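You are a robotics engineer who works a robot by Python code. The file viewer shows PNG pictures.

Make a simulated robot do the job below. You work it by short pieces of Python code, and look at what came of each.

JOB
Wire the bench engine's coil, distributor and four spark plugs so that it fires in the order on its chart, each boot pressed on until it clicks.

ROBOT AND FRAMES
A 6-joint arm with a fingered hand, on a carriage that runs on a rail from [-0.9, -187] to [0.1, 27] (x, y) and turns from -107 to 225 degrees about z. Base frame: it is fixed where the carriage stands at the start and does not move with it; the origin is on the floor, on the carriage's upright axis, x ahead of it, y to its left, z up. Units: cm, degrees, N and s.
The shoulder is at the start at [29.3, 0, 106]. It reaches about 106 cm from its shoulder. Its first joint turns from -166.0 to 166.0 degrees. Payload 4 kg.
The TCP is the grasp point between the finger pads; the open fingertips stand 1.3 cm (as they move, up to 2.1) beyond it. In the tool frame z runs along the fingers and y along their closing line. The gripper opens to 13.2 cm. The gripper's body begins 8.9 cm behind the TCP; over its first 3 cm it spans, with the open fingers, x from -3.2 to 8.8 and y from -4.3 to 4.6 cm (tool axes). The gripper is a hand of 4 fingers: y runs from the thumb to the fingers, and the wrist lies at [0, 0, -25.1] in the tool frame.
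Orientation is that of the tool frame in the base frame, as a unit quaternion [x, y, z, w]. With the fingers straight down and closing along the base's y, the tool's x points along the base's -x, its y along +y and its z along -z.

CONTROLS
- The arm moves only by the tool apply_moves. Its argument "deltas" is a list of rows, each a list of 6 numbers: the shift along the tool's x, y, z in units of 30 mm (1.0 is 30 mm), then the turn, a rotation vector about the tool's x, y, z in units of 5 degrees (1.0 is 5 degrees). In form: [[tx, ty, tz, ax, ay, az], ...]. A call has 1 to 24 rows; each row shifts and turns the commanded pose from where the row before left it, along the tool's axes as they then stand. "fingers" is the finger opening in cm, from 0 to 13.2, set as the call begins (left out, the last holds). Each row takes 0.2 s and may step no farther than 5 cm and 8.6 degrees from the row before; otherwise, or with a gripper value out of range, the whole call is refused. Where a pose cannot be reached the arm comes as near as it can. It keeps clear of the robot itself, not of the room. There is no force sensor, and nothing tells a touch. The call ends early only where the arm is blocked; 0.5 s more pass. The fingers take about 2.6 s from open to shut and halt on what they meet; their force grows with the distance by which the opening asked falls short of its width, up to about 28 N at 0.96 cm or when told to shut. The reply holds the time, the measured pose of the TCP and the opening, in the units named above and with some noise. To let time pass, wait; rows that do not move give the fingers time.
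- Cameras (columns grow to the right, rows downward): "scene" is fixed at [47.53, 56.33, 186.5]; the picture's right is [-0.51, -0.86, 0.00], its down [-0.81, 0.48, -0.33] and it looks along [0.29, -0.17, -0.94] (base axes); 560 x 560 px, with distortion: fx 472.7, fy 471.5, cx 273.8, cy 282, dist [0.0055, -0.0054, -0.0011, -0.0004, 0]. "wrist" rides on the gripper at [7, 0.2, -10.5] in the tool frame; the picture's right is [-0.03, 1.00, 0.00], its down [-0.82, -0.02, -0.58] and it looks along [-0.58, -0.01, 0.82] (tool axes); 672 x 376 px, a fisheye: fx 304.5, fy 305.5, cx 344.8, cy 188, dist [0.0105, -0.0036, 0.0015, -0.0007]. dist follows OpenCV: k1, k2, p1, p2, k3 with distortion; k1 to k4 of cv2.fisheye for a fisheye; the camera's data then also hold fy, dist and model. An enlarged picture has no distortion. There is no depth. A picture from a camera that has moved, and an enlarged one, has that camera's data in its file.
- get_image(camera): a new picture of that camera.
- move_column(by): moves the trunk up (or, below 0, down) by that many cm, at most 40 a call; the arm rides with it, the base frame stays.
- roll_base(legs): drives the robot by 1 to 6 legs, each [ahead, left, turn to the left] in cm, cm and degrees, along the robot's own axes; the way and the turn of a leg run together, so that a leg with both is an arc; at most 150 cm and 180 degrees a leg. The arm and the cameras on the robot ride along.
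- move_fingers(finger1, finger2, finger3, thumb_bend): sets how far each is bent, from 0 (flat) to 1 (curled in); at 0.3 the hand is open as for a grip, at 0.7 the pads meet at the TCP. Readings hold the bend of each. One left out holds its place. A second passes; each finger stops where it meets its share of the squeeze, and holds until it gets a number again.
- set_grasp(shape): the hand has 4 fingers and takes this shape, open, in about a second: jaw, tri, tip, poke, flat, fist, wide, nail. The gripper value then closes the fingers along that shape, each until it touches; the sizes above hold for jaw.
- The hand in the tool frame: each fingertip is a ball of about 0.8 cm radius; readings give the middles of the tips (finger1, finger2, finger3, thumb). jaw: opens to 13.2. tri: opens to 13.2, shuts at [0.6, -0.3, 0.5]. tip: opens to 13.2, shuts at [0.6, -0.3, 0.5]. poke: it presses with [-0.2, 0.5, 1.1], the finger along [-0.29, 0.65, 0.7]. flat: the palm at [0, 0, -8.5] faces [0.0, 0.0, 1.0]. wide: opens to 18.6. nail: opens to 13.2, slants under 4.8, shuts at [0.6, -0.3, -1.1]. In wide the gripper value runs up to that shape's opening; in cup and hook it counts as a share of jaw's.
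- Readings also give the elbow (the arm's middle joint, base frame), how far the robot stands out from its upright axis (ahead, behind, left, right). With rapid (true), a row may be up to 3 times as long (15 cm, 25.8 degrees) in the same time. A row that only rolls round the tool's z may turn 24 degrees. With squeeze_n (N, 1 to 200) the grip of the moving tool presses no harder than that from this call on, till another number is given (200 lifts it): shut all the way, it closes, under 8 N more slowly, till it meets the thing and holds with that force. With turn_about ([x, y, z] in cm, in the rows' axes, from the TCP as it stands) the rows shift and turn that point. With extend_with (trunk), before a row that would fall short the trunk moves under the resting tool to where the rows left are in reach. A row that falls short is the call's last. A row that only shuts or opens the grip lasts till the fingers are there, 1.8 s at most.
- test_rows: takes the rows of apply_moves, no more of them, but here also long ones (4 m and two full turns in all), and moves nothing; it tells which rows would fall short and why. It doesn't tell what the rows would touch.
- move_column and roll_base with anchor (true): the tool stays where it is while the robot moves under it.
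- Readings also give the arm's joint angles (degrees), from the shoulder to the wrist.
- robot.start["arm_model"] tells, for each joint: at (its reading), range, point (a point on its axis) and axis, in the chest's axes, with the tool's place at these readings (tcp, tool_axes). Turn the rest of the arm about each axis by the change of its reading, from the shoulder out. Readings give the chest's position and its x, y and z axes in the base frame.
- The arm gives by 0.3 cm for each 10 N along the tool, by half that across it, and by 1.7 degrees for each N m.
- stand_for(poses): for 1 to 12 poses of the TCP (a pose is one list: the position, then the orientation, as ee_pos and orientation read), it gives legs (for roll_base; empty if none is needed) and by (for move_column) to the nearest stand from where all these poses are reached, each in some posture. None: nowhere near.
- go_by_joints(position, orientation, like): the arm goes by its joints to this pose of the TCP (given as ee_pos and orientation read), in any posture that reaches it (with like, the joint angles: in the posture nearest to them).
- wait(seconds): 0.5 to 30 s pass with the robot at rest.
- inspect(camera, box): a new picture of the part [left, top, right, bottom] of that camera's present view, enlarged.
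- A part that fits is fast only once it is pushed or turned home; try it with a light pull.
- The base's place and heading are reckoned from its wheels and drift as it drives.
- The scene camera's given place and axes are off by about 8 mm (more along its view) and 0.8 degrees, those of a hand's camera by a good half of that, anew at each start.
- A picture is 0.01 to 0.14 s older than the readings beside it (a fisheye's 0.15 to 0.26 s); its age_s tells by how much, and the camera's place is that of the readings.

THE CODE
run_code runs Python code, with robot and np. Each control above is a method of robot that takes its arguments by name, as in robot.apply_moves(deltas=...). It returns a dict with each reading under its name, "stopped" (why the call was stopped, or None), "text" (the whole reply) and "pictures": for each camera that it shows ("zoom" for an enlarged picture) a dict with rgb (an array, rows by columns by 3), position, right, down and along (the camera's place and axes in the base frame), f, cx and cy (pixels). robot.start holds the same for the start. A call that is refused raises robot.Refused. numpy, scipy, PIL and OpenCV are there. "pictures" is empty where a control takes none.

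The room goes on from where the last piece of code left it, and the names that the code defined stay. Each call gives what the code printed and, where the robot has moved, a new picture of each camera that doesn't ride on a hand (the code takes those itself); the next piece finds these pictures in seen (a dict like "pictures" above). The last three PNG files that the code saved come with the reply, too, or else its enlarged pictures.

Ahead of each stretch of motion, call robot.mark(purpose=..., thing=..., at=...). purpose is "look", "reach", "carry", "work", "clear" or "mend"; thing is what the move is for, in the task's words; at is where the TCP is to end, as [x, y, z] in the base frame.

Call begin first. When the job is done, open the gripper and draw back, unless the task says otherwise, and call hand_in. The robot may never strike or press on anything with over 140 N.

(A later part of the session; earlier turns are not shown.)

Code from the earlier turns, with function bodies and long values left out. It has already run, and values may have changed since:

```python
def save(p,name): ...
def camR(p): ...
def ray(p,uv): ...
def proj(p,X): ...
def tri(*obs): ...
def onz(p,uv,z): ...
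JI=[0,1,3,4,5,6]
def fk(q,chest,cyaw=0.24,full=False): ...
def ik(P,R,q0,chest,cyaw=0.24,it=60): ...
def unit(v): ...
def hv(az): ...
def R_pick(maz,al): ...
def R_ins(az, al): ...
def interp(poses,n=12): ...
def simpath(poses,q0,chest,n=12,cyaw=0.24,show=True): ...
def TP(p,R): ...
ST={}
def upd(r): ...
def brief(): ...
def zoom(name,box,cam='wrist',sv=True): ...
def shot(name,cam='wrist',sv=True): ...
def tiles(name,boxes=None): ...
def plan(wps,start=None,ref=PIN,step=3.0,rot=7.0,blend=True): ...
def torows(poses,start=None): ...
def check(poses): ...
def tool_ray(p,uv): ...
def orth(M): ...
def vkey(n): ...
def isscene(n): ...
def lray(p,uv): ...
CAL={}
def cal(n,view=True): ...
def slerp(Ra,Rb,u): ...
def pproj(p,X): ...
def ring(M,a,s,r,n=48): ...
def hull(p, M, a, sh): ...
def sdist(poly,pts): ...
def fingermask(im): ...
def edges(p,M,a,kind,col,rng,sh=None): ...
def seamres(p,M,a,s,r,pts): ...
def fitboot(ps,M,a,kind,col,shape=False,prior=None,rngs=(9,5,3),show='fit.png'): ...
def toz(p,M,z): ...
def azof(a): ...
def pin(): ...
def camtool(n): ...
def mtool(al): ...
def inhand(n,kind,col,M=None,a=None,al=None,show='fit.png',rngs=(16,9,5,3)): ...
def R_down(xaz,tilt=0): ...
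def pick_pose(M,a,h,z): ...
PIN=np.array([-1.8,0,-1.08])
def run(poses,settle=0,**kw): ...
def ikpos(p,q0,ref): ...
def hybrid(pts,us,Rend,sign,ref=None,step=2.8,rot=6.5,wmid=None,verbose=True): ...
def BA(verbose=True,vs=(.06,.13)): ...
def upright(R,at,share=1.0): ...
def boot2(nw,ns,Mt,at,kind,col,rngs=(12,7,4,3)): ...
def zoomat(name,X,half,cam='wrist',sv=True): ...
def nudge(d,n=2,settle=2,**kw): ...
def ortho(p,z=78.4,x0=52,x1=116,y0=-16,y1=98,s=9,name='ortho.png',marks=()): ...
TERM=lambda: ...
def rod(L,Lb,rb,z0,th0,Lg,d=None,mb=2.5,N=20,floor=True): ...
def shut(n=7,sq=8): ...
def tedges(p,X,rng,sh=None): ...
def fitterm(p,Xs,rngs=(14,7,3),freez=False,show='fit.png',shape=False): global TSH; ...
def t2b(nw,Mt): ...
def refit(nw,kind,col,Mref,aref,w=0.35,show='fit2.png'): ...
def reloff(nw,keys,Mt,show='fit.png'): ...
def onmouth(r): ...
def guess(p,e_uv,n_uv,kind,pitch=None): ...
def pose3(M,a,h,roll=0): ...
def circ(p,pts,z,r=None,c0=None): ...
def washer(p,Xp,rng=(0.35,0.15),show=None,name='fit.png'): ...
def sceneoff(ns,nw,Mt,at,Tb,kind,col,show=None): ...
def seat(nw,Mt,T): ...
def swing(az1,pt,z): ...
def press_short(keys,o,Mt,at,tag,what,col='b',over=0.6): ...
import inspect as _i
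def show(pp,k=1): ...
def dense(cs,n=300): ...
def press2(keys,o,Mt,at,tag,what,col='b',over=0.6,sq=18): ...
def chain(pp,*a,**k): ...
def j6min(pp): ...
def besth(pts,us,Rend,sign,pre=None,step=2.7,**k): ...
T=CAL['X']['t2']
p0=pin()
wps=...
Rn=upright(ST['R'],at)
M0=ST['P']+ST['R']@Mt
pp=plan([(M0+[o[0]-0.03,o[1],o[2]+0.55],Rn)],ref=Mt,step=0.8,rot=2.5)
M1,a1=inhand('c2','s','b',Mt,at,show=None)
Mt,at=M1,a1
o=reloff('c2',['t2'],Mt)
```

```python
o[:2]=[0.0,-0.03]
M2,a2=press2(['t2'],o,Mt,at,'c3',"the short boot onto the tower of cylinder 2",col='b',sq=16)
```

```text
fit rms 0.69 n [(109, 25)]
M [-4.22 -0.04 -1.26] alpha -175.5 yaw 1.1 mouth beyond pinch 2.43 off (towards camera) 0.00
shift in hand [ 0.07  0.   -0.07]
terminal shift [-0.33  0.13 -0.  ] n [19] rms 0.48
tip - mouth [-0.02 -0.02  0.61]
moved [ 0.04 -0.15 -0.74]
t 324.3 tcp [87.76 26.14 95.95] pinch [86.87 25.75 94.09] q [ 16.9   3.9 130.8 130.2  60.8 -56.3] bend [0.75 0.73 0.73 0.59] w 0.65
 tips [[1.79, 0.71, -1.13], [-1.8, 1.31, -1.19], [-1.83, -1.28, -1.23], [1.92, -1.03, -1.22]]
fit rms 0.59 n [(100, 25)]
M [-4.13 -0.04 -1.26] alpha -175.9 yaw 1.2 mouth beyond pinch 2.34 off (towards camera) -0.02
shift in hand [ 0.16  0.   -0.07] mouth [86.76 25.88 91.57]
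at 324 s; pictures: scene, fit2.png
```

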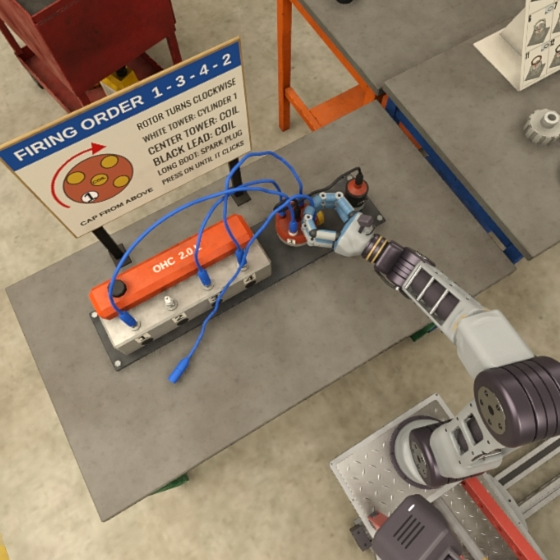

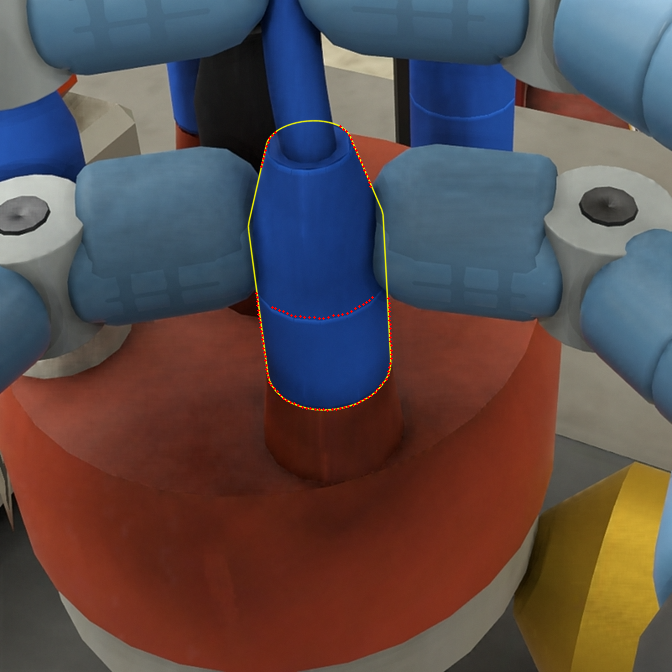

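```python
robot.mark(purpose='work',thing='light pull on the boot of the tower of cylinder 2',at=list(map(float,ST['P']+[0,0,0.6])))
nudge([0,0,1.3],n=4,fingers=0.0,squeeze_n=4)
zoom('c4',[250,160,420,330],sv=False)
M3,a3=inhand('c4','s','b',M2,a2,show='fit2.png',rngs=(16,9,5,3));print(t2b('c4',M3))
shot('s','scene',sv=False);ortho(cal('s'),marks=TERM())
zoom('bs',[150,335,220,405],'scene')
```

```text
moved [-0.03  0.    0.27]
t 325.9 tcp [87.73 26.14 96.22] pinch [86.83 25.75 94.36] q [ 17.    3.3 130.7 129.8  60.2 -55.4] bend [0.74 0.72 0.72 0.59] w 0.61
 tips [[1.86, 0.79, -1.01], [-1.83, 1.42, -1.08], [-1.79, -1.34, -1.14], [1.94, -1.12, -1.0]]
fit rms 0.65 n [(118, 25)]
M [-4.41 -0.01 -1.22] alpha -175.2 yaw 1.3 mouth beyond pinch 2.61 off (towards camera) 0.08
[86.82 25.79 91.58]
at 326 s; pictures: scene, fit2.png, ortho.png, bs.png
```

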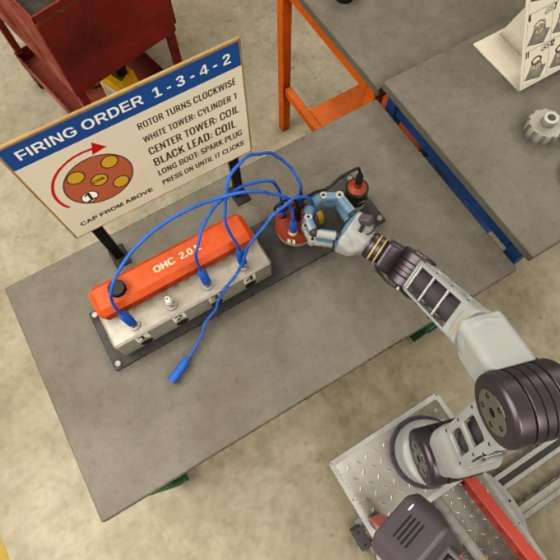

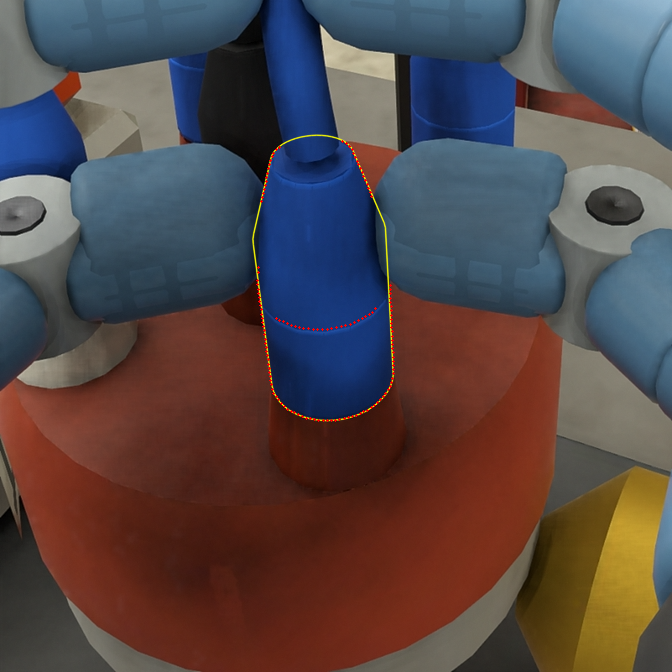

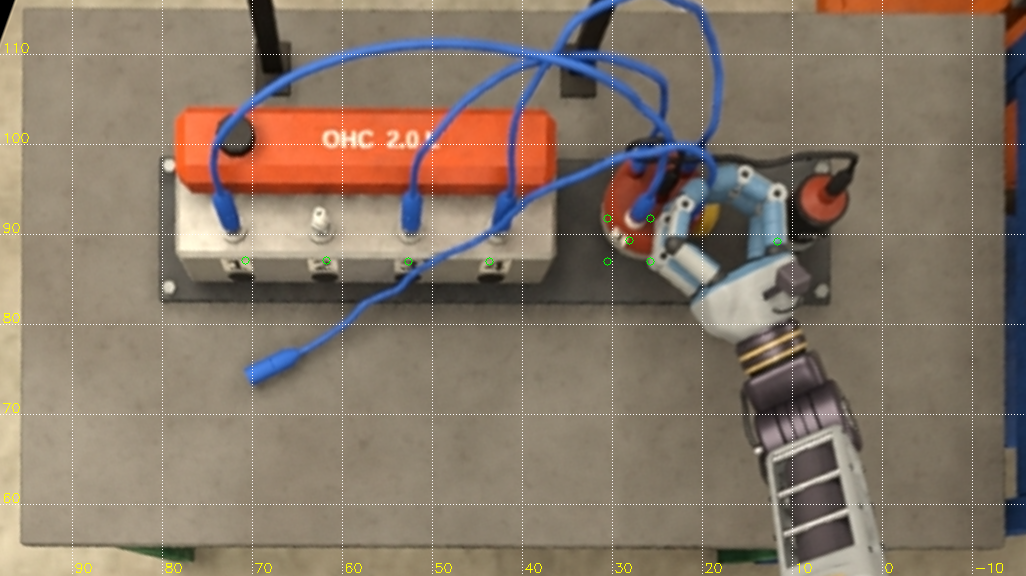

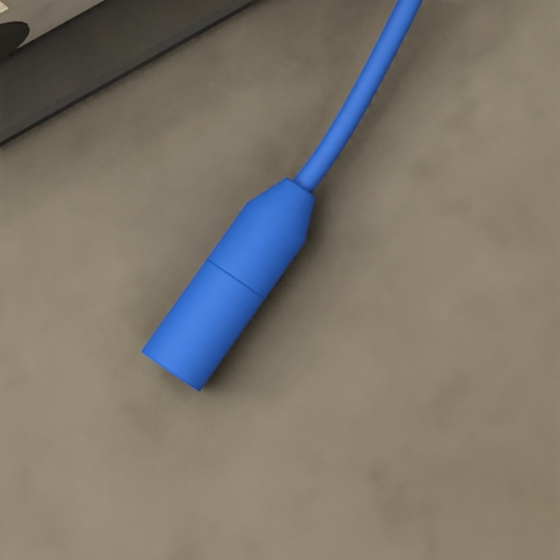

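```python
e=onz(cal('bs'),(172,371),79.03);n=onz(cal('bs'),(302,186),79.03)
Mk,ak=fitboot([cal('bs')],e,unit(e-n),'l','b',prior=lambda m,a:np.r_[(m[2]-79.03)*100,a[2]*30],rngs=(20,12,7,4,3));print(Mk,ak,azof(-ak))
g,Rg=pick_pose(Mk,ak,3.8,78.95);print(g)
src=_i.getsource(hybrid).replace('def hybrid(pts,us,Rend,sign,','def hybrid2(pts,us,Rend,w0,')
a_=src.index('    best=None');b_=src.index('    qb=best')
src=src[:a_]+"    q=qa.copy();q[4:]=w0;q=ikpos(pe,q,ref);best,e=ik(pe-Rend@ref,Rend,q,ch);assert e<0.05\n"+src[b_:]
exec(src,globals())
def chain2(pp,*a,**k):
    sv=dict(ST);q=ST['joint angles'].copy()
    for P,R in pp:q,e=ik(P,R,q,ST['chest position'])
    ST['P'],ST['R'],ST['joint angles']=pp[-1][0],pp[-1][1],q
    try: return hybrid2(*a,**k)
    finally: ST.update(sv)
HP=np.array([[x,y,z] for x in(-2.8,2.8) for y,z in((0,0),(4.2,-1.8),(-4.2,-1.8),(6.6,-4.5),(-6.6,-4.5),(4.6,-9),(-4.6,-9))]+[[8.8,2,-10.5],[8.8,-2,-10.5],[8.8,0,-8.9]])
p0=pin();z_=ST['R'][:,2]
pre=plan([(p0-z_*2.4+[0,0,0.9],ST['R']),(p0-z_*7+[0,0,2.8],R_pick(28,86))],ref=PIN,step=2.2,rot=5)
p2=chain2(pre,[[73,32,97],[70,48,94.5],[72.5,62,89],g+[0,0,3.2]],[0.2,0.55,0.87,1],Rg,[0,67,-165],step=3.4,rot=8.5,verbose=False)
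print(check(pre+p2))
q=ST['joint angles'].copy()
for P,R in (pre+p2)[::2]+p2[-1:]:
    q,e=ik(P,R,q,ST['chest position']);H=P+HP@R.T;i=np.argmax(H[:,0]);print((P+R@PIN).round(1),'z',R[:,2].round(2),'x',R[:,0].round(2),'foremost',H[i].round(1),q[JI].round(0))
```

```text
fit rms 0.75 n [(160, 31)]
[73.88 70.32 79.03] [-0.42  0.9  -0.1 ] -65.24806880475556
[75.47 66.87 78.95]
rows 34 end [ -40.   27.   77.   -0.   75. -164.] min [ -40.  -15.   77.   -0.   59. -164.] max [ 27.  27. 133. 130.  75. -39.] maxstep 7.0 err 0.001
True
[85.2 25.  94.9] z [0.9  0.43 0.05] x [-0.04 -0.03  1.  ] foremost [86.4 20.9 93.8] [ 19.   1. 132. 127.  61. -53.]
[82.1 23.5 96.2] z [ 0.89  0.45 -0.02] x [0.02 0.01 1.  ] foremost [ 83.4  19.5 100.7] [ 24.  -4. 132. 116.  59. -45.]
[79.1 24.5 96.8] z [ 0.85  0.52 -0.1 ] x [0.01 0.17 0.99] foremost [ 80.7  21.4 102. ] [ 26.  -8. 132. 105.  59. -44.]
[76.5 27.7 96.9] z [ 0.79  0.6  -0.16] x [-0.11  0.38  0.92] foremost [78.6 23.9 97.6] [ 24. -12. 133.  97.  61. -52.]
[74.1 30.9 96.9] z [ 0.71  0.67 -0.23] x [-0.27  0.55  0.79] foremost [76.6 27.8 98.7] [ 22. -14. 133.  90.  62. -61.]
[72.7 34.  96.7] z [ 0.61  0.73 -0.31] x [-0.46  0.64  0.62] foremost [75.4 31.9 99.3] [ 18. -15. 131.  82.  63. -70.]
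[72.  37.2 96.2] z [ 0.49  0.78 -0.39] x [-0.65  0.62  0.43] foremost [ 74.9  34.2 102.5] [ 13. -14. 128.  75.  64. -78.]
[71.5 40.1 95.7] z [ 0.37  0.8  -0.48] x [-0.81  0.53  0.25] foremost [ 74.   38.7 102.7] [  8. -12. 125.  68.  65. -86.]
[71.  42.9 95.3] z [ 0.26  0.79 -0.56] x [-0.93  0.36  0.08] foremost [72.8 44.1 99.1] [  3. -10. 121.  61.  66. -94.]
[70.4 45.8 94.8] z [ 0.15  0.76 -0.64] x [-0.99  0.14 -0.07] foremost [71.6 46.5 94.2] [  -3.   -8.  117.   54.   67. -102.]
[70.3 48.6 94.1] z [ 0.06  0.7  -0.71] x [-0.97 -0.12 -0.2 ] foremost [72.5 41.7 92.3] [  -8.   -5.  113.   47.   68. -110.]
[70.6 51.4 93.2] z [-0.02  0.62 -0.78] x [-0.89 -0.37 -0.28] foremost [74.6 45.1 92.4] [ -14.   -1.  108.   41.   69. -118.]
[71.1 54.1 92.1] z [-0.06  0.53 -0.84] x [-0.73 -0.6  -0.32] foremost [76.5 49.  92.5] [ -19.    3.  103.   34.   70. -125.]
[71.6 57.1 90.9] z [-0.09  0.42 -0.9 ] x [-0.5  -0.8  -0.33] foremost [78.1 53.7 92.5] [ -24.    7.   97.   26.   71. -134.]
[72.1 59.9 89.8] z [-0.08  0.32 -0.94] x [-0.25 -0.92 -0.29] foremost [79.  58.3 92.3] [ -29.   11.   92.   19.   73. -142.]
[73.1 62.7 87.6] z [-0.06  0.2  -0.98] x [ 0.02 -0.98 -0.2 ] foremost [80.  57.7 89.7] [ -34.   17.   86.   12.   74. -150.]
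[74.6 65.5 84.1] z [-0.03  0.07 -1.  ] x [ 0.29 -0.95 -0.07] foremost [82.4 62.8 87.1] [ -38.   24.   80.    4.   75. -160.]
[75.5 66.9 82.2] z [ 0.  0. -1.] x [ 0.42 -0.91 -0.  ] foremost [83.4 65.5 85.6] [ -40.   27.   77.   -0.   75. -164.]
at 326 s; pictures: fit.png
```

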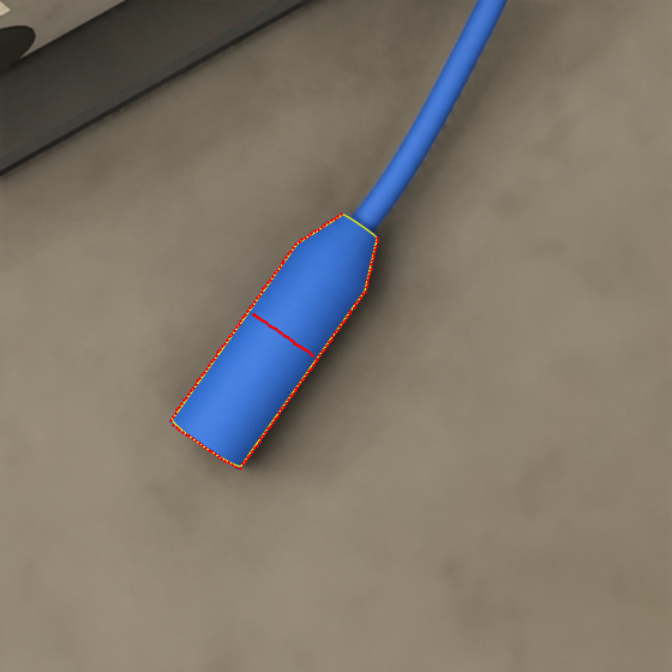

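```python
robot.mark(purpose='clear',thing='let go of the boot on the tower of cylinder 2',at=list(map(float,pre[-1][0])))
upd(robot.apply_moves(deltas=[[0.]*6]*3,fingers=3.1,squeeze_n=8));brief()
zoom('bs',[150,335,220,405],'scene',sv=False)
Mn,an=fitboot([cal('bs')],Mk,ak,'l','b',prior=lambda m,a:np.r_[(m[2]-79.03)*100,a[2]*30],rngs=(30,20,12,7,4,3),show='fit2.png');print(Mn,an,azof(-an))
if np.linalg.norm(Mn-Mk)<1.0:
    Mk,ak=Mn,an
    g,Rg=pick_pose(Mk,ak,3.8,79.3);Rg=R_pick(min(azof(-ak),-64),5)
    p0=pin();z_=ST['R'][:,2]
    pre=plan([(p0-z_*2.4+[0,0,0.7],ST['R']),(p0-z_*7+[0,0,2.6],R_pick(28,86))],ref=PIN,step=2.2,rot=5)
    p2=chain2(pre,[[73,32,97],[70,48,94.5],[72.5,62,89],g+[0,0,3.2]],[0.2,0.55,0.87,1],Rg,[0,67,-165],step=3.4,rot=8.0,verbose=False)
    robot.mark(purpose='reach',thing="long boot of the lead from the tower of cylinder 2",at=list(map(float,p2[-1][0])))
    r=run(pre+p2,settle=2)
    if np.linalg.norm(ST['P']-p2[-1][0])<1:
        zoom('h1',[240,90,430,280],sv=False)
        M1,a1=fitboot([cal('h1')],Mk,ak,'l','b',prior=onmouth(0.98),rngs=(30,20,12,7,4,3));print(M1,a1,azof(-a1))
        shot('w')
    else:print(r['text'])
```

```text
t 327.7 tcp [87.69 26.11 96.27] pinch [86.79 25.72 94.41] q [ 16.9   3.1 130.4 129.6  59.9 -55.1] bend [0.65 0.65 0.65 0.5 ] w 3.1
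 tips [[1.85, 2.37, -1.16], [-1.79, 2.43, -1.09], [-1.78, -2.46, -1.04], [1.91, -2.35, -1.13]]
fit rms 1.06 n [(141, 3)]
[73.32 71.37 79.03] [-0.48  0.86  0.17] -61.05383674194986
at 328 s; pictures: scene, fit2.png
```

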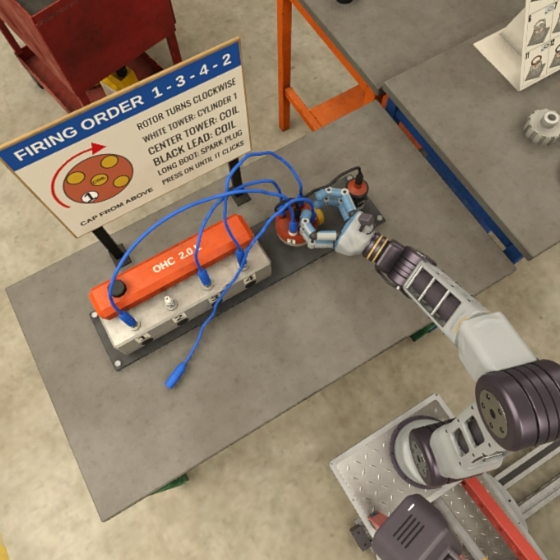

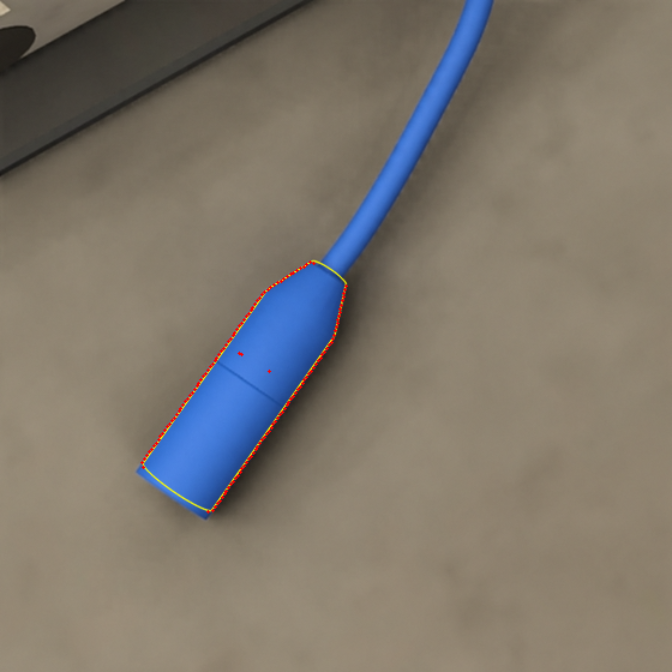

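```python
e=onz(cal('bs'),(172*560/672,494*560/672),79.03);n=onz(cal('bs'),(331*560/672,271*560/672),79.03)
Mk,ak=fitboot([cal('bs')],e,unit(e-n),'l','b',prior=lambda m,a:np.r_[(m[2]-79.03)*100,a[2]*60],rngs=(9,6,4,3),show='fit2.png');print(Mk,ak,azof(-ak))
g,Rg=pick_pose(Mk,ak,3.8,79.05);Rg=R_pick(min(azof(-ak),-62.5),2)
p0=pin();z_=ST['R'][:,2]
pre=plan([(p0-z_*2.4+[0,0,0.7],ST['R']),(p0-z_*7+[0,0,2.6],R_pick(28,86))],ref=PIN,step=2.2,rot=5)
p2=chain2(pre,[[73,32,97],[70,48,94.5],[72.3,63,89],g+[0,0,3.3]],[0.2,0.55,0.87,1],Rg,[0,67,-165],step=3.4,rot=8.0,verbose=False)
robot.mark(purpose='reach',thing="long boot of the lead from the tower of cylinder 2",at=list(map(float,p2[-1][0])))
r=run(pre+p2,settle=2)
if np.linalg.norm(ST['P']-p2[-1][0])<1:
    zoom('h1',[240,90,430,280],sv=False)
    M1,a1=fitboot([cal('h1')],Mk,ak,'l','b',prior=onmouth(0.98),rngs=(30,20,12,7,4,3));print(M1,a1,azof(-a1))
    shot('w')
else:print(r['text'])
```

```text
fit rms 0.85 n [(160, 31)]
[73.24 71.52 79.03] [-0.42  0.9  -0.09] -65.08820783390145
rows 36 end [ -42.   28.   76.   -2.   77. -162.] min [ -42.  -15.   76.   -2.   59. -162.] max [ 27.  28. 133. 130.  77. -39.] maxstep 6.8 err 0.001
Traceback (most recent call last):
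  File "code182", line 8, in <module>
    r=run(pre+p2,settle=2)
  File "code49", line 6, in run
    r=upd(robot.apply_moves(deltas=rows[i:i+k],**kw));kw={}
          ~~~~~~~~~~~~~~~~~^^^^^^^^^^^^^^^^^^^^^^^^^
Refused: row 5 steps farther than a row can; nothing moved
at 328 s; pictures: scene, fit2.png
```

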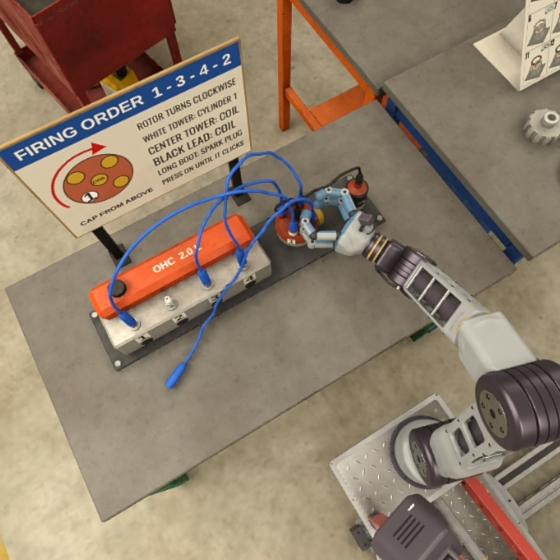

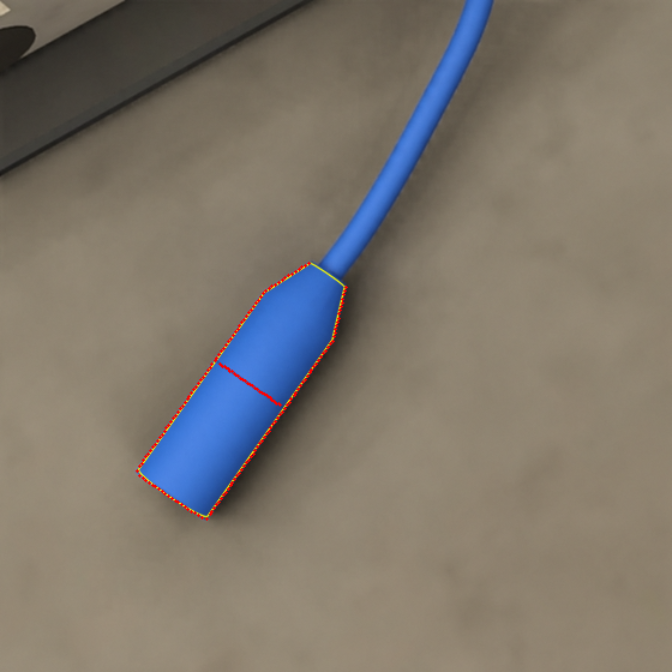

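```python
Rg=R_pick(-65,4)
for rot in (7.6,7.3,7.0):
    p2=chain2(pre,[[73,32,97],[70,48,94.5],[72.3,63,89],g+[0,0,3.5]],[0.2,0.55,0.87,1],Rg,[0,67,-165],step=3.4,rot=rot,verbose=False)
    rw=np.array(torows(pre+p2));mx=np.linalg.norm(rw[:,3:],axis=1).max()*5;print(rot,len(rw),mx,np.linalg.norm(rw[:,:3],axis=1).max()*3)
    if mx<8.5:break
r=run(pre+p2,settle=2)
if np.linalg.norm(ST['P']-p2[-1][0])<1:
    zoom('h1',[240,90,430,280],sv=False)
    M1,a1=fitboot([cal('h1')],Mk,ak,'l','b',prior=onmouth(0.98),rngs=(30,20,12,7,4,3));print(M1,a1,azof(-a1))
    shot('w')
else:print(r['text'])
```

```text
7.6 38 8.571222532449703 2.1148738538711536
7.3 40 8.57246138093771 2.1143013711218055
7.0 41 8.49958612772382 2.1150567119352175
rows 41 end [ -43.   28.   75.   -4.   78. -161.] min [ -43.  -15.   75.   -4.   59. -161.] max [ 27.  28. 133. 130.  78. -39.] maxstep 6.8 err 0.001
pos err [0.14 0.19 0.19] rot err [0.   0.06 0.  ]
t 337.1 tcp [75.77 66.57 81.79] pinch [74.98 68.27 82.74] q [ -42.9   29.    73.6   -3.8   78.8 -160.9] bend [0.65 0.65 0.65 0.5 ] w 3.1
 tips [[1.85, 2.37, -1.16], [-1.79, 2.43, -1.09], [-1.78, -2.46, -1.04], [1.91, -2.35, -1.13]]
fit rms 0.63 n [(161, 27)]
[73.37 71.39 79.07] [-0.44  0.9  -0.02] -63.683615691459536
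at 337 s; pictures: scene, fit.png, w.png
```

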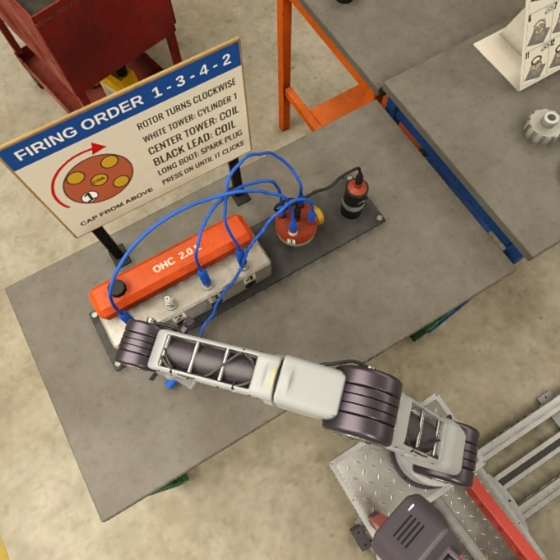

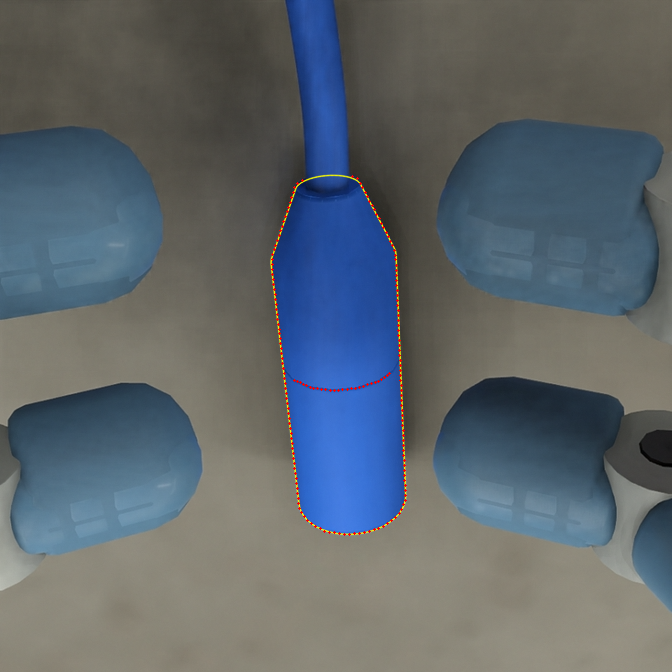

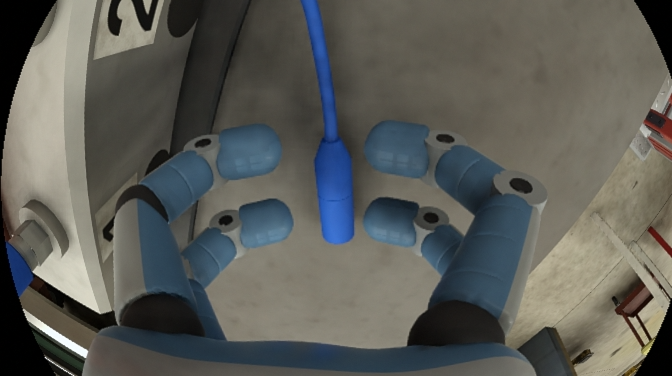

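```python
g,_=pick_pose(M1,a1,3.8,79.03);Rg=R_pick(-63.5,2);print(g)
pp=plan([(g+[0,0,1.0],Rg),(g,Rg)],ref=PIN,step=1.1,rot=3)
run(pp,settle=2)
zoom('h2',[240,160,430,350],sv=False)
Mt,at=inhand('h2','l','b',ST['R'].T@(M1-ST['P']),ST['R'].T@a1,show='fit2.png')
off=(Mt-PIN)@unit(np.cross([0,1,0],at))
if -0.3<off<0.08:
    shut(6)
    zoom('h2',[240,160,430,350],sv=False)
    Mt,at=inhand('h2','l','b',Mt,at)
    zoom('kz',[250,100,420,330])
```

```text
[75.06 67.99 79.03]
rows 4 end [ -42.   29.   79.   -2.   72. -164.] min [ -43.   29.   74.   -4.   72. -164.] max [ -42.   29.   79.   -2.   79. -161.] maxstep 1.8 err 0.0
pos err [-0.1  -0.02  0.12] rot err [-0.21 -0.17 -0.25]
t 338.4 tcp [75.78 66.32 78.13] pinch [74.96 67.97 79.14] q [ -42.2   29.2   78.8   -2.3   72.5 -163.2] bend [0.65 0.65 0.65 0.5 ] w 3.1
 tips [[1.85, 2.37, -1.16], [-1.79, 2.43, -1.09], [-1.78, -2.46, -1.04], [1.91, -2.35, -1.13]]
fit rms 0.46 n [(162, 24)]
M [-5.6   0.01 -1.24] alpha -178.8 yaw -0.1 mouth beyond pinch 3.80 off (towards camera) -0.08
t 341.0 tcp [75.79 66.33 78.13] pinch [74.97 67.98 79.14] q [ -42.2   29.2   78.8   -2.4   72.5 -163.2] bend [0.75 0.72 0.71 0.59] w 0.71
 tips [[1.85, 0.67, -1.0], [-1.78, 1.59, -1.16], [-1.78, -1.52, -1.11], [1.87, -1.12, -0.94]]
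fit rms 0.56 n [(131, 24)]
M [-5.6   0.15 -1.48] alpha -176.3 yaw 3.4 mouth beyond pinch 3.82 off (towards camera) -0.15
at 341 s; pictures: scene, fit2.png, fit.png, kz.png
```

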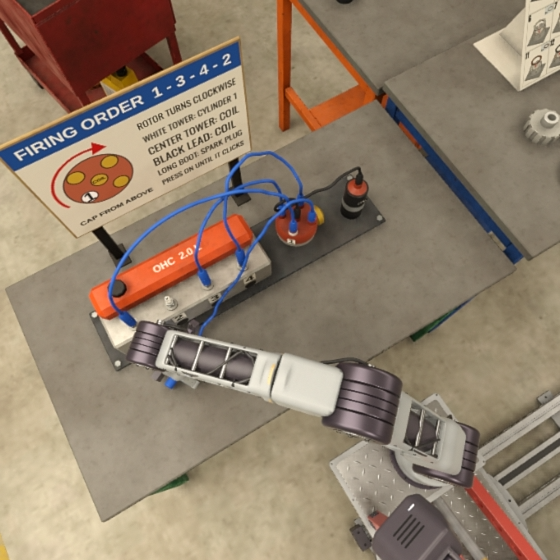

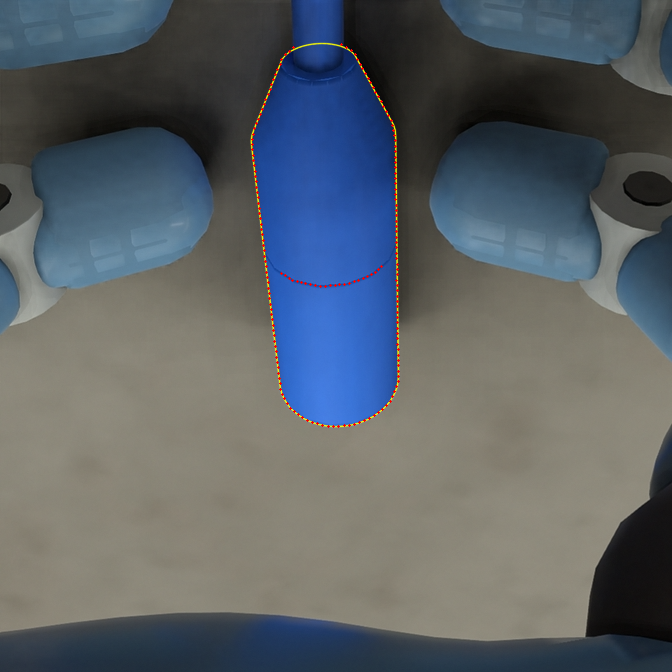

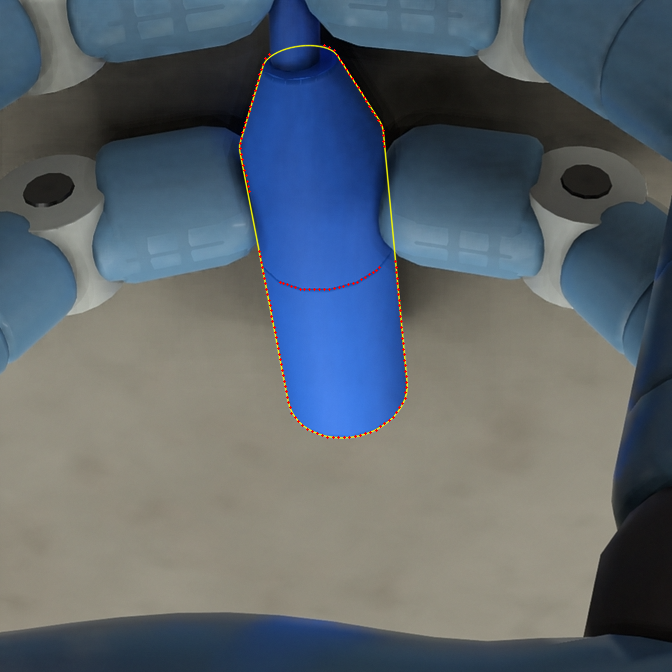

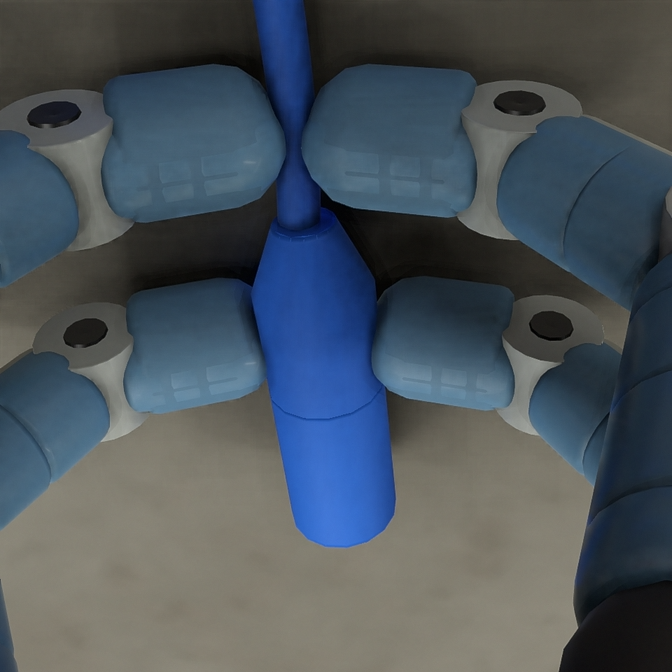

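```python
T=CAL['X']['p2'];p0=pin()
wps=[(p0+[-0.4,0,3],ST['R']),([74,67,88.5],R_pick(-56,15)),([74.5,65.5,94],R_pick(-40,42)),([77.5,63,97.8],R_pick(-17,72)),([81.5,61.9,98.6],R_pick(-3,88)),(T+[-1.2,0,6.4],R_pick(1,93))]
pp=plan(wps,ref=PIN,step=2.5,rot=6.8);print(check(pp))
q=ST['joint angles'].copy()
for P,R in pp[::2]+pp[-1:]:
    q,e=ik(P,R,q,ST['chest position']);H=P+HP@R.T;i=np.argmax(H[:,0]);print((P+R@PIN).round(1),'foremost',H[i].round(1),'y span',H[:,1].min().round(1),H[:,1].max().round(1),q[JI].round(0))
print(len(pp),robot.test_rows(deltas=torows(pp)[:24])['text'][:300])
```

```text
rows 19 end [ -48.   13.  110. -120.   58. -137.] min [ -59.   11.   68. -120.   58. -172.] max [ -42.   29.  110.   -2.   90. -137.] maxstep 9.7 err 0.001
False
[74.7 67.9 81.6] foremost [82.5 66.9 85.3] y span 58.0 71.9 [ -43.   28.   77.   -3.   76. -163.]
[74.2 67.3 86.5] foremost [81.8 67.5 90.7] y span 58.9 72.1 [ -46.   27.   71.  -11.   84. -164.]
[74.1 66.6 89.9] foremost [81.1 68.3 94.8] y span 60.2 72.4 [ -49.   27.   68.  -21.   89. -167.]
[74.3 66.  92.2] foremost [80.3 69.2 97.7] y span 59.9 72.8 [ -53.   26.   69.  -33.   90. -170.]
[74.8 65.3 94.3] foremost [79.5 66.9 98.1] y span 59.5 72.7 [ -56.   23.   74.  -45.   88. -172.]
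[75.8 64.4 95.7] foremost [ 79.6  66.9 100. ] y span 58.6 71.8 [ -58.   19.   82.  -56.   81. -170.]
[76.9 63.5 97.1] foremost [ 79.5  62.4 100.8] y span 57.7 70.9 [ -59.   16.   91.  -69.   75. -167.]
[78.7 62.7 98. ] foremost [ 80.7  62.2 102.3] y span 56.7 69.9 [ -58.   12.  101.  -85.   68. -160.]
[81.3 62.  98.5] foremost [ 82.7  61.9 103. ] y span 55.7 68.9 [ -54.   11.  109. -103.   61. -148.]
[85.8 61.7 98.4] foremost [87.  61.7 97.4] y span 55.1 68.3 [ -48.   13.  110. -120.   58. -137.]
[85.8 61.7 98.4] foremost [87.  61.7 97.4] y span 55.1 68.3 [ -48.   13.  110. -120.   58. -137.]
19 every row is in reach
fingertips at the last pose, as now bent (base frame): [[85.9, 60.9, 101.8], [85.9, 60.1, 98.2], [85.9, 63.1, 98.2], [85.8, 62.7, 101.9]]
at 341 s; pictures: scene
```

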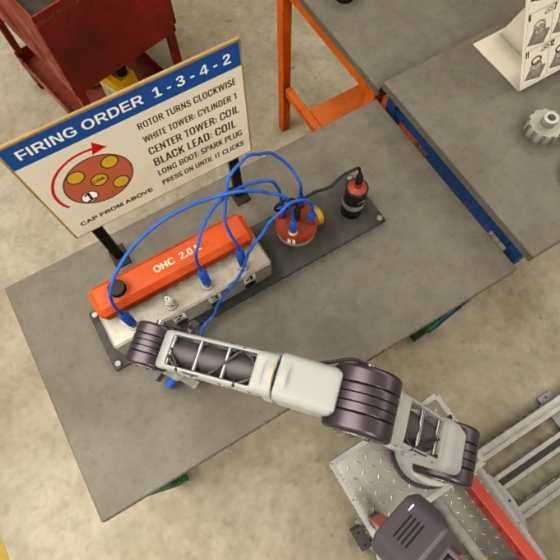

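```python
wps=[(p0+[-0.4,0,3],ST['R']),([74,67,88.5],R_pick(-60,16)),([74.5,65.5,94],R_pick(-47,44)),([77.5,63,97.8],R_pick(-22,73)),([81.5,61.9,98.6],R_pick(-4,88)),(T+[-1.2,0,6.4],R_pick(1,93))]
pp=plan(wps,ref=PIN,step=2.5,rot=6.8)
assert check(pp)
t=robot.test_rows(deltas=torows(pp)[:24])['text'];print(t[:60]);assert t.startswith('every')
robot.mark(purpose='carry',thing="long boot of the lead from the tower of cylinder 2 to spark plug 2",at=list(map(float,pp[-1][0])))
r=run(pp,settle=2)
zoom('p2a',[240,160,430,350],sv=False)
M1,a1=inhand('p2a','l','b',Mt,at);print('shift',M1-Mt);Mt,at=M1,a1
Tw=washer(cal('p2a'),T,show=True,name='fit2.png')
print('mouth',t2b('p2a',Mt),'axis',ST['R']@at,'tip-mouth',Tw-t2b('p2a',Mt))
shot('w')
```

```text
rows 20 end [ -48.   13.  110. -120.   58. -137.] min [ -60.   11.   66. -120.   58. -167.] max [ -42.   29.  110.   -2.   95. -137.] maxstep 8.8 err 0.001
every row is in reach
fingertips at the last pose, as now be
rows 20 end [ -48.   13.  110. -120.   58. -137.] min [ -60.   11.   66. -120.   58. -167.] max [ -42.   29.  110.   -2.   95. -137.] maxstep 8.8 err 0.001
pos err [ 0.14 -0.12 -0.31] rot err [0.45 0.41 0.15]
t 345.5 tcp [86.96 61.62 99.92] pinch [85.96 61.61 98.07] q [ -47.8   13.4  110.1 -119.6   57.  -136.1] bend [0.75 0.72 0.71 0.59] w 0.7
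 tips [[1.77, 0.65, -1.13], [-1.78, 1.59, -1.16], [-1.78, -1.52, -1.11], [1.87, -1.12, -0.94]]
fit rms 0.32 n [(123, 25)]
M [-5.63  0.16 -1.44] alpha -175.0 yaw 3.8 mouth beyond pinch 3.85 off (towards camera) -0.03
shift [-0.03  0.01  0.03]
washer [87.13 61.68 87.35] n 38
mouth [85.81 61.43 94.18] axis [-0.04 -0.06 -1.  ] tip-mouth [ 1.32  0.26 -2.18]
at 346 s; pictures: scene, fit.png, fit2.png, w.png
```

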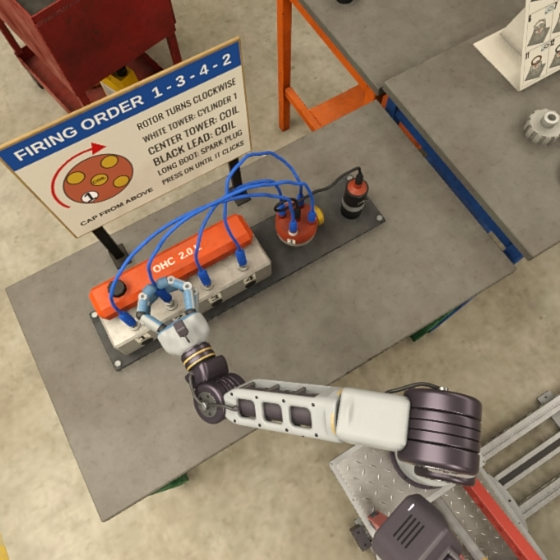

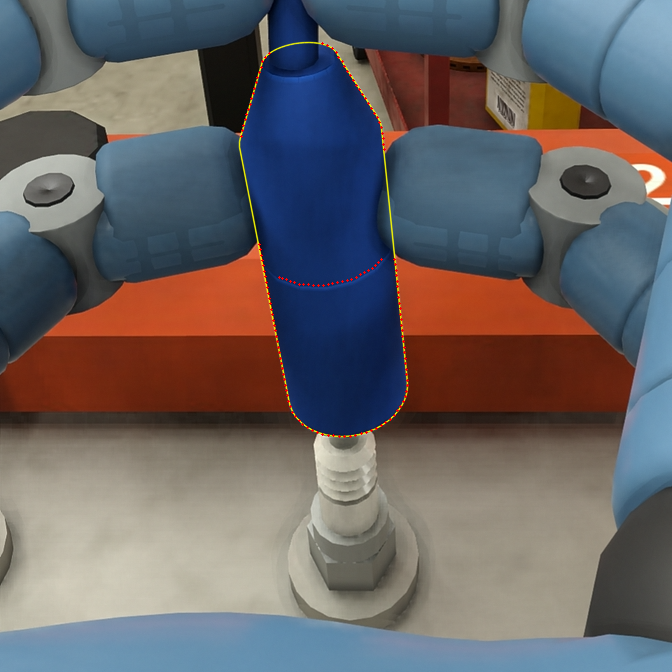

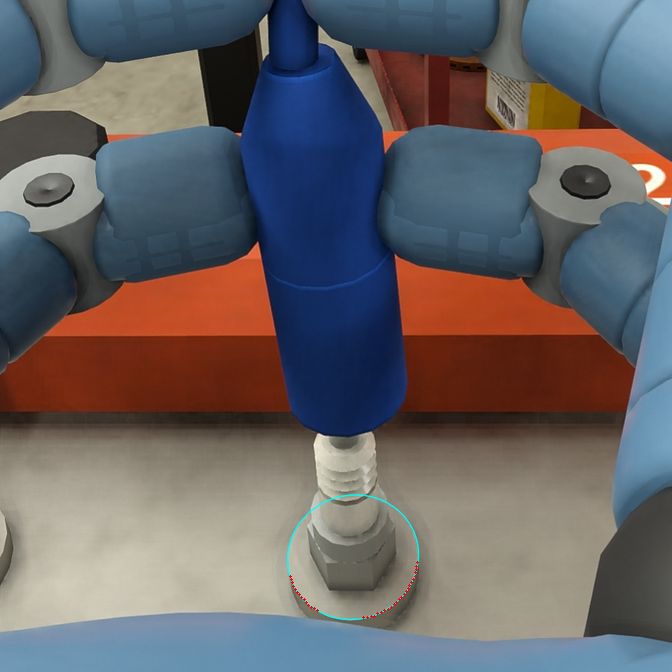

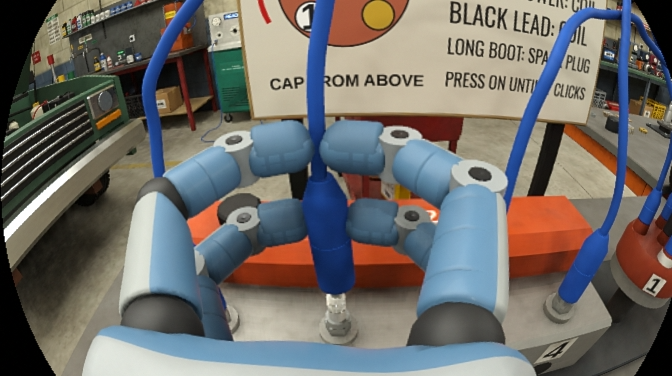

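```python
o=Tw-t2b('p2a',Mt)
Rn=upright(ST['R'],at,0.9)
M0=ST['P']+ST['R']@Mt
pp=plan([(M0+[o[0]-0.15,o[1],o[2]+0.55],Rn)],ref=Mt,step=0.9,rot=2.5)
run(pp,settle=2)
zoom('p2b',[240,160,430,350],sv=False)
Mt,at=inhand('p2b','l','b',Mt,at,show=None)
Tw=washer(cal('p2b'),T,show=True,name='fit2.png')
print('mouth',t2b('p2b',Mt),'axis',ST['R']@at,'tip-mouth',Tw-t2b('p2b',Mt))
zoomat('p2s',T+[0,0,1],28,'scene',sv=False)
try:
    Ts=washer(cal('p2s'),T,show=None)
    o2=sceneoff('p2s','p2b',Mt,at,Ts,'l','b',show='fit.png')
except Exception as e:print(e)
```

```text
rows 3 end [ -47.   16.  111. -124.   60. -128.] min [ -48.   13.  110. -124.   57. -136.] max [ -47.   16.  111. -120.   60. -128.] maxstep 2.7 err 0.0
pos err [ 0.08 -0.03 -0.01] rot err [-0.31  0.17 -0.03]
t 346.8 tcp [88.   61.55 98.32] pinch [87.07 61.63 96.44] q [ -46.9   16.   110.7 -123.6   59.7 -129. ] bend [0.75 0.72 0.71 0.59] w 0.7
 tips [[1.77, 0.65, -1.13], [-1.78, 1.59, -1.16], [-1.78, -1.52, -1.11], [1.87, -1.12, -0.94]]
fit rms 0.34 n [(123, 25)]
M [-5.63  0.16 -1.45] alpha -175.0 yaw 3.8 mouth beyond pinch 3.85 off (towards camera) -0.03
washer [87.14 61.64 87.35] n 18
mouth [87.   61.6  92.54] axis [-0.01 -0.01 -1.  ] tip-mouth [ 0.15  0.04 -0.54]
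washer [87.04 61.74 87.35] n 50
fit rms 0.6 n [(75, 0)]
scene: tip - mouth [-0.04  0.02 -0.54]
at 347 s; pictures: scene, fit2.png, fit.png
```

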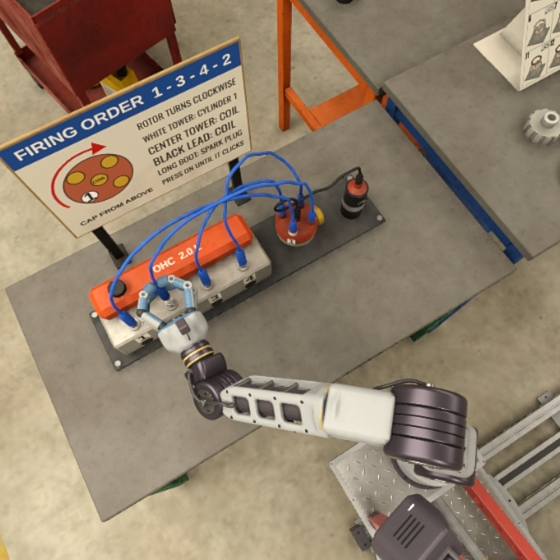

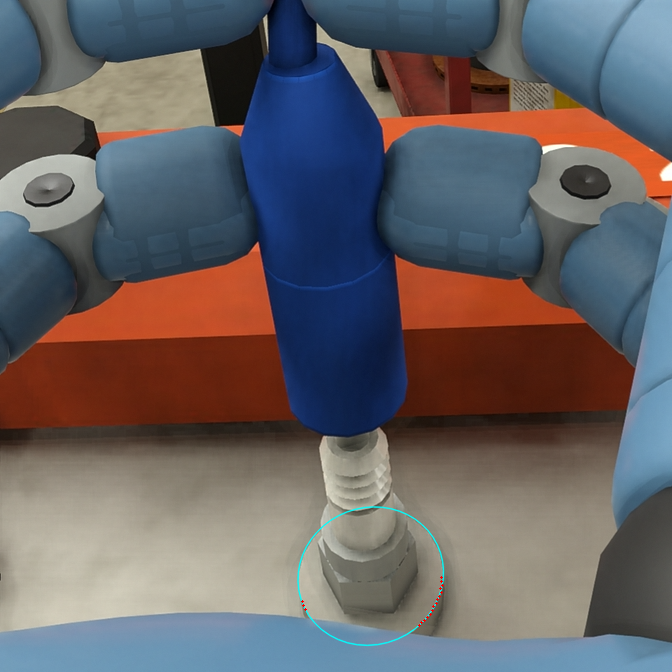

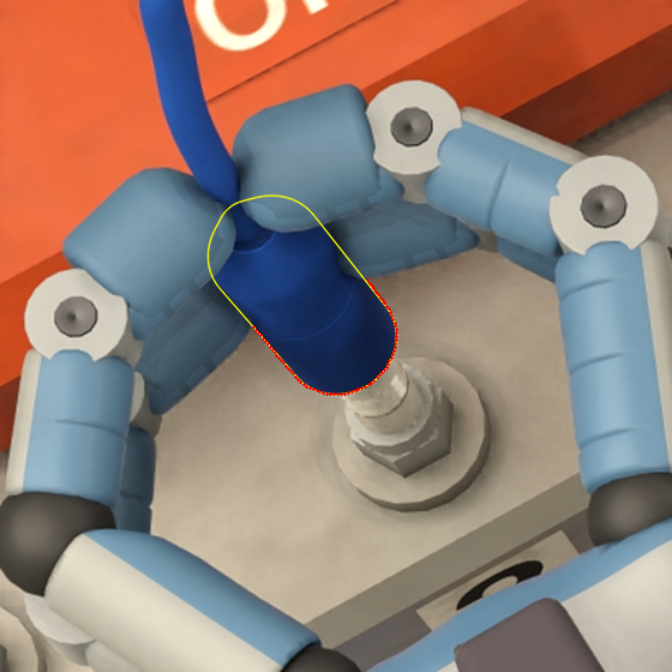

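```python
robot.mark(purpose='work',thing='press the long boot onto spark plug 2',at=list(map(float,ST['P']+[0,0,-3.6])))
Rt=ST['R'].T
rows=[list(map(float,Rt@np.array(d)/3))+[0.,0.,0.] for d in ([0.03,0.04,-0.3],[0,0,-0.45],[0,0,-0.55],[0,0,-0.6],[0,0,-0.6])]
upd(robot.apply_moves(deltas=rows+[[0.]*6]*2));brief()
zoom('p2c',[240,160,430,350],sv=False)
M1,a1=inhand('p2c','l','b',Mt,at,show='fit2.png')
mz=t2b('p2c',M1)[2];print('shift',M1-Mt,'mouth',t2b('p2c',M1));seat('p2c',M1,T)
if np.linalg.norm(M1-Mt)<0.3 and mz<90.8:
    upd(robot.apply_moves(deltas=[[0]*6],fingers=0.0,squeeze_n=16))
    nudge([0,0,-(mz-89.05)-0.65],n=4,settle=2)
    zoom('p2d',[240,160,430,350],sv=False)
    M2,a2=inhand('p2d','l','b',M1,a1)
    print('shift',M2-M1,'mouth',t2b('p2d',M2));seat('p2d',M2,T)
```

```text
t 348.3 tcp [87.94 61.6  96.02] pinch [87.01 61.69 94.14] q [ -46.9   17.6  112.3 -125.1   61.5 -125.8] bend [0.75 0.72 0.71 0.59] w 0.7
 tips [[1.77, 0.65, -1.13], [-1.78, 1.59, -1.16], [-1.78, -1.52, -1.11], [1.87, -1.12, -0.94]]
fit rms 0.34 n [(124, 25)]
M [-5.58  0.17 -1.52] alpha -174.2 yaw 4.0 mouth beyond pinch 3.81 off (towards camera) -0.05
shift [ 0.05  0.01 -0.07] mouth [86.81 61.6  90.31]
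washer [86.99 61.63 87.35] n 50
mouth height on the plug axis 90.11
moved [-0.01  0.06 -1.23]
t 350.3 tcp [87.94 61.65 94.78] pinch [87.02 61.74 92.89] q [ -46.9   18.8  113.1 -126.2   63.  -123.7] bend [0.75 0.72 0.72 0.6 ] w 0.62
 tips [[1.77, 0.65, -1.13], [-1.75, 1.37, -1.19], [-1.78, -1.4, -1.08], [1.93, -0.97, -0.93]]
fit rms 0.32 n [(119, 25)]
M [-5.49  0.19 -1.55] alpha -174.1 yaw 4.4 mouth beyond pinch 3.72 off (towards camera) -0.09
shift [ 0.09  0.01 -0.03] mouth [86.71 61.66 89.2 ]
washer [86.94 61.71 87.35] n 50
mouth height on the plug axis 88.96
at 350 s; pictures: scene, fit2.png, fit.png
```

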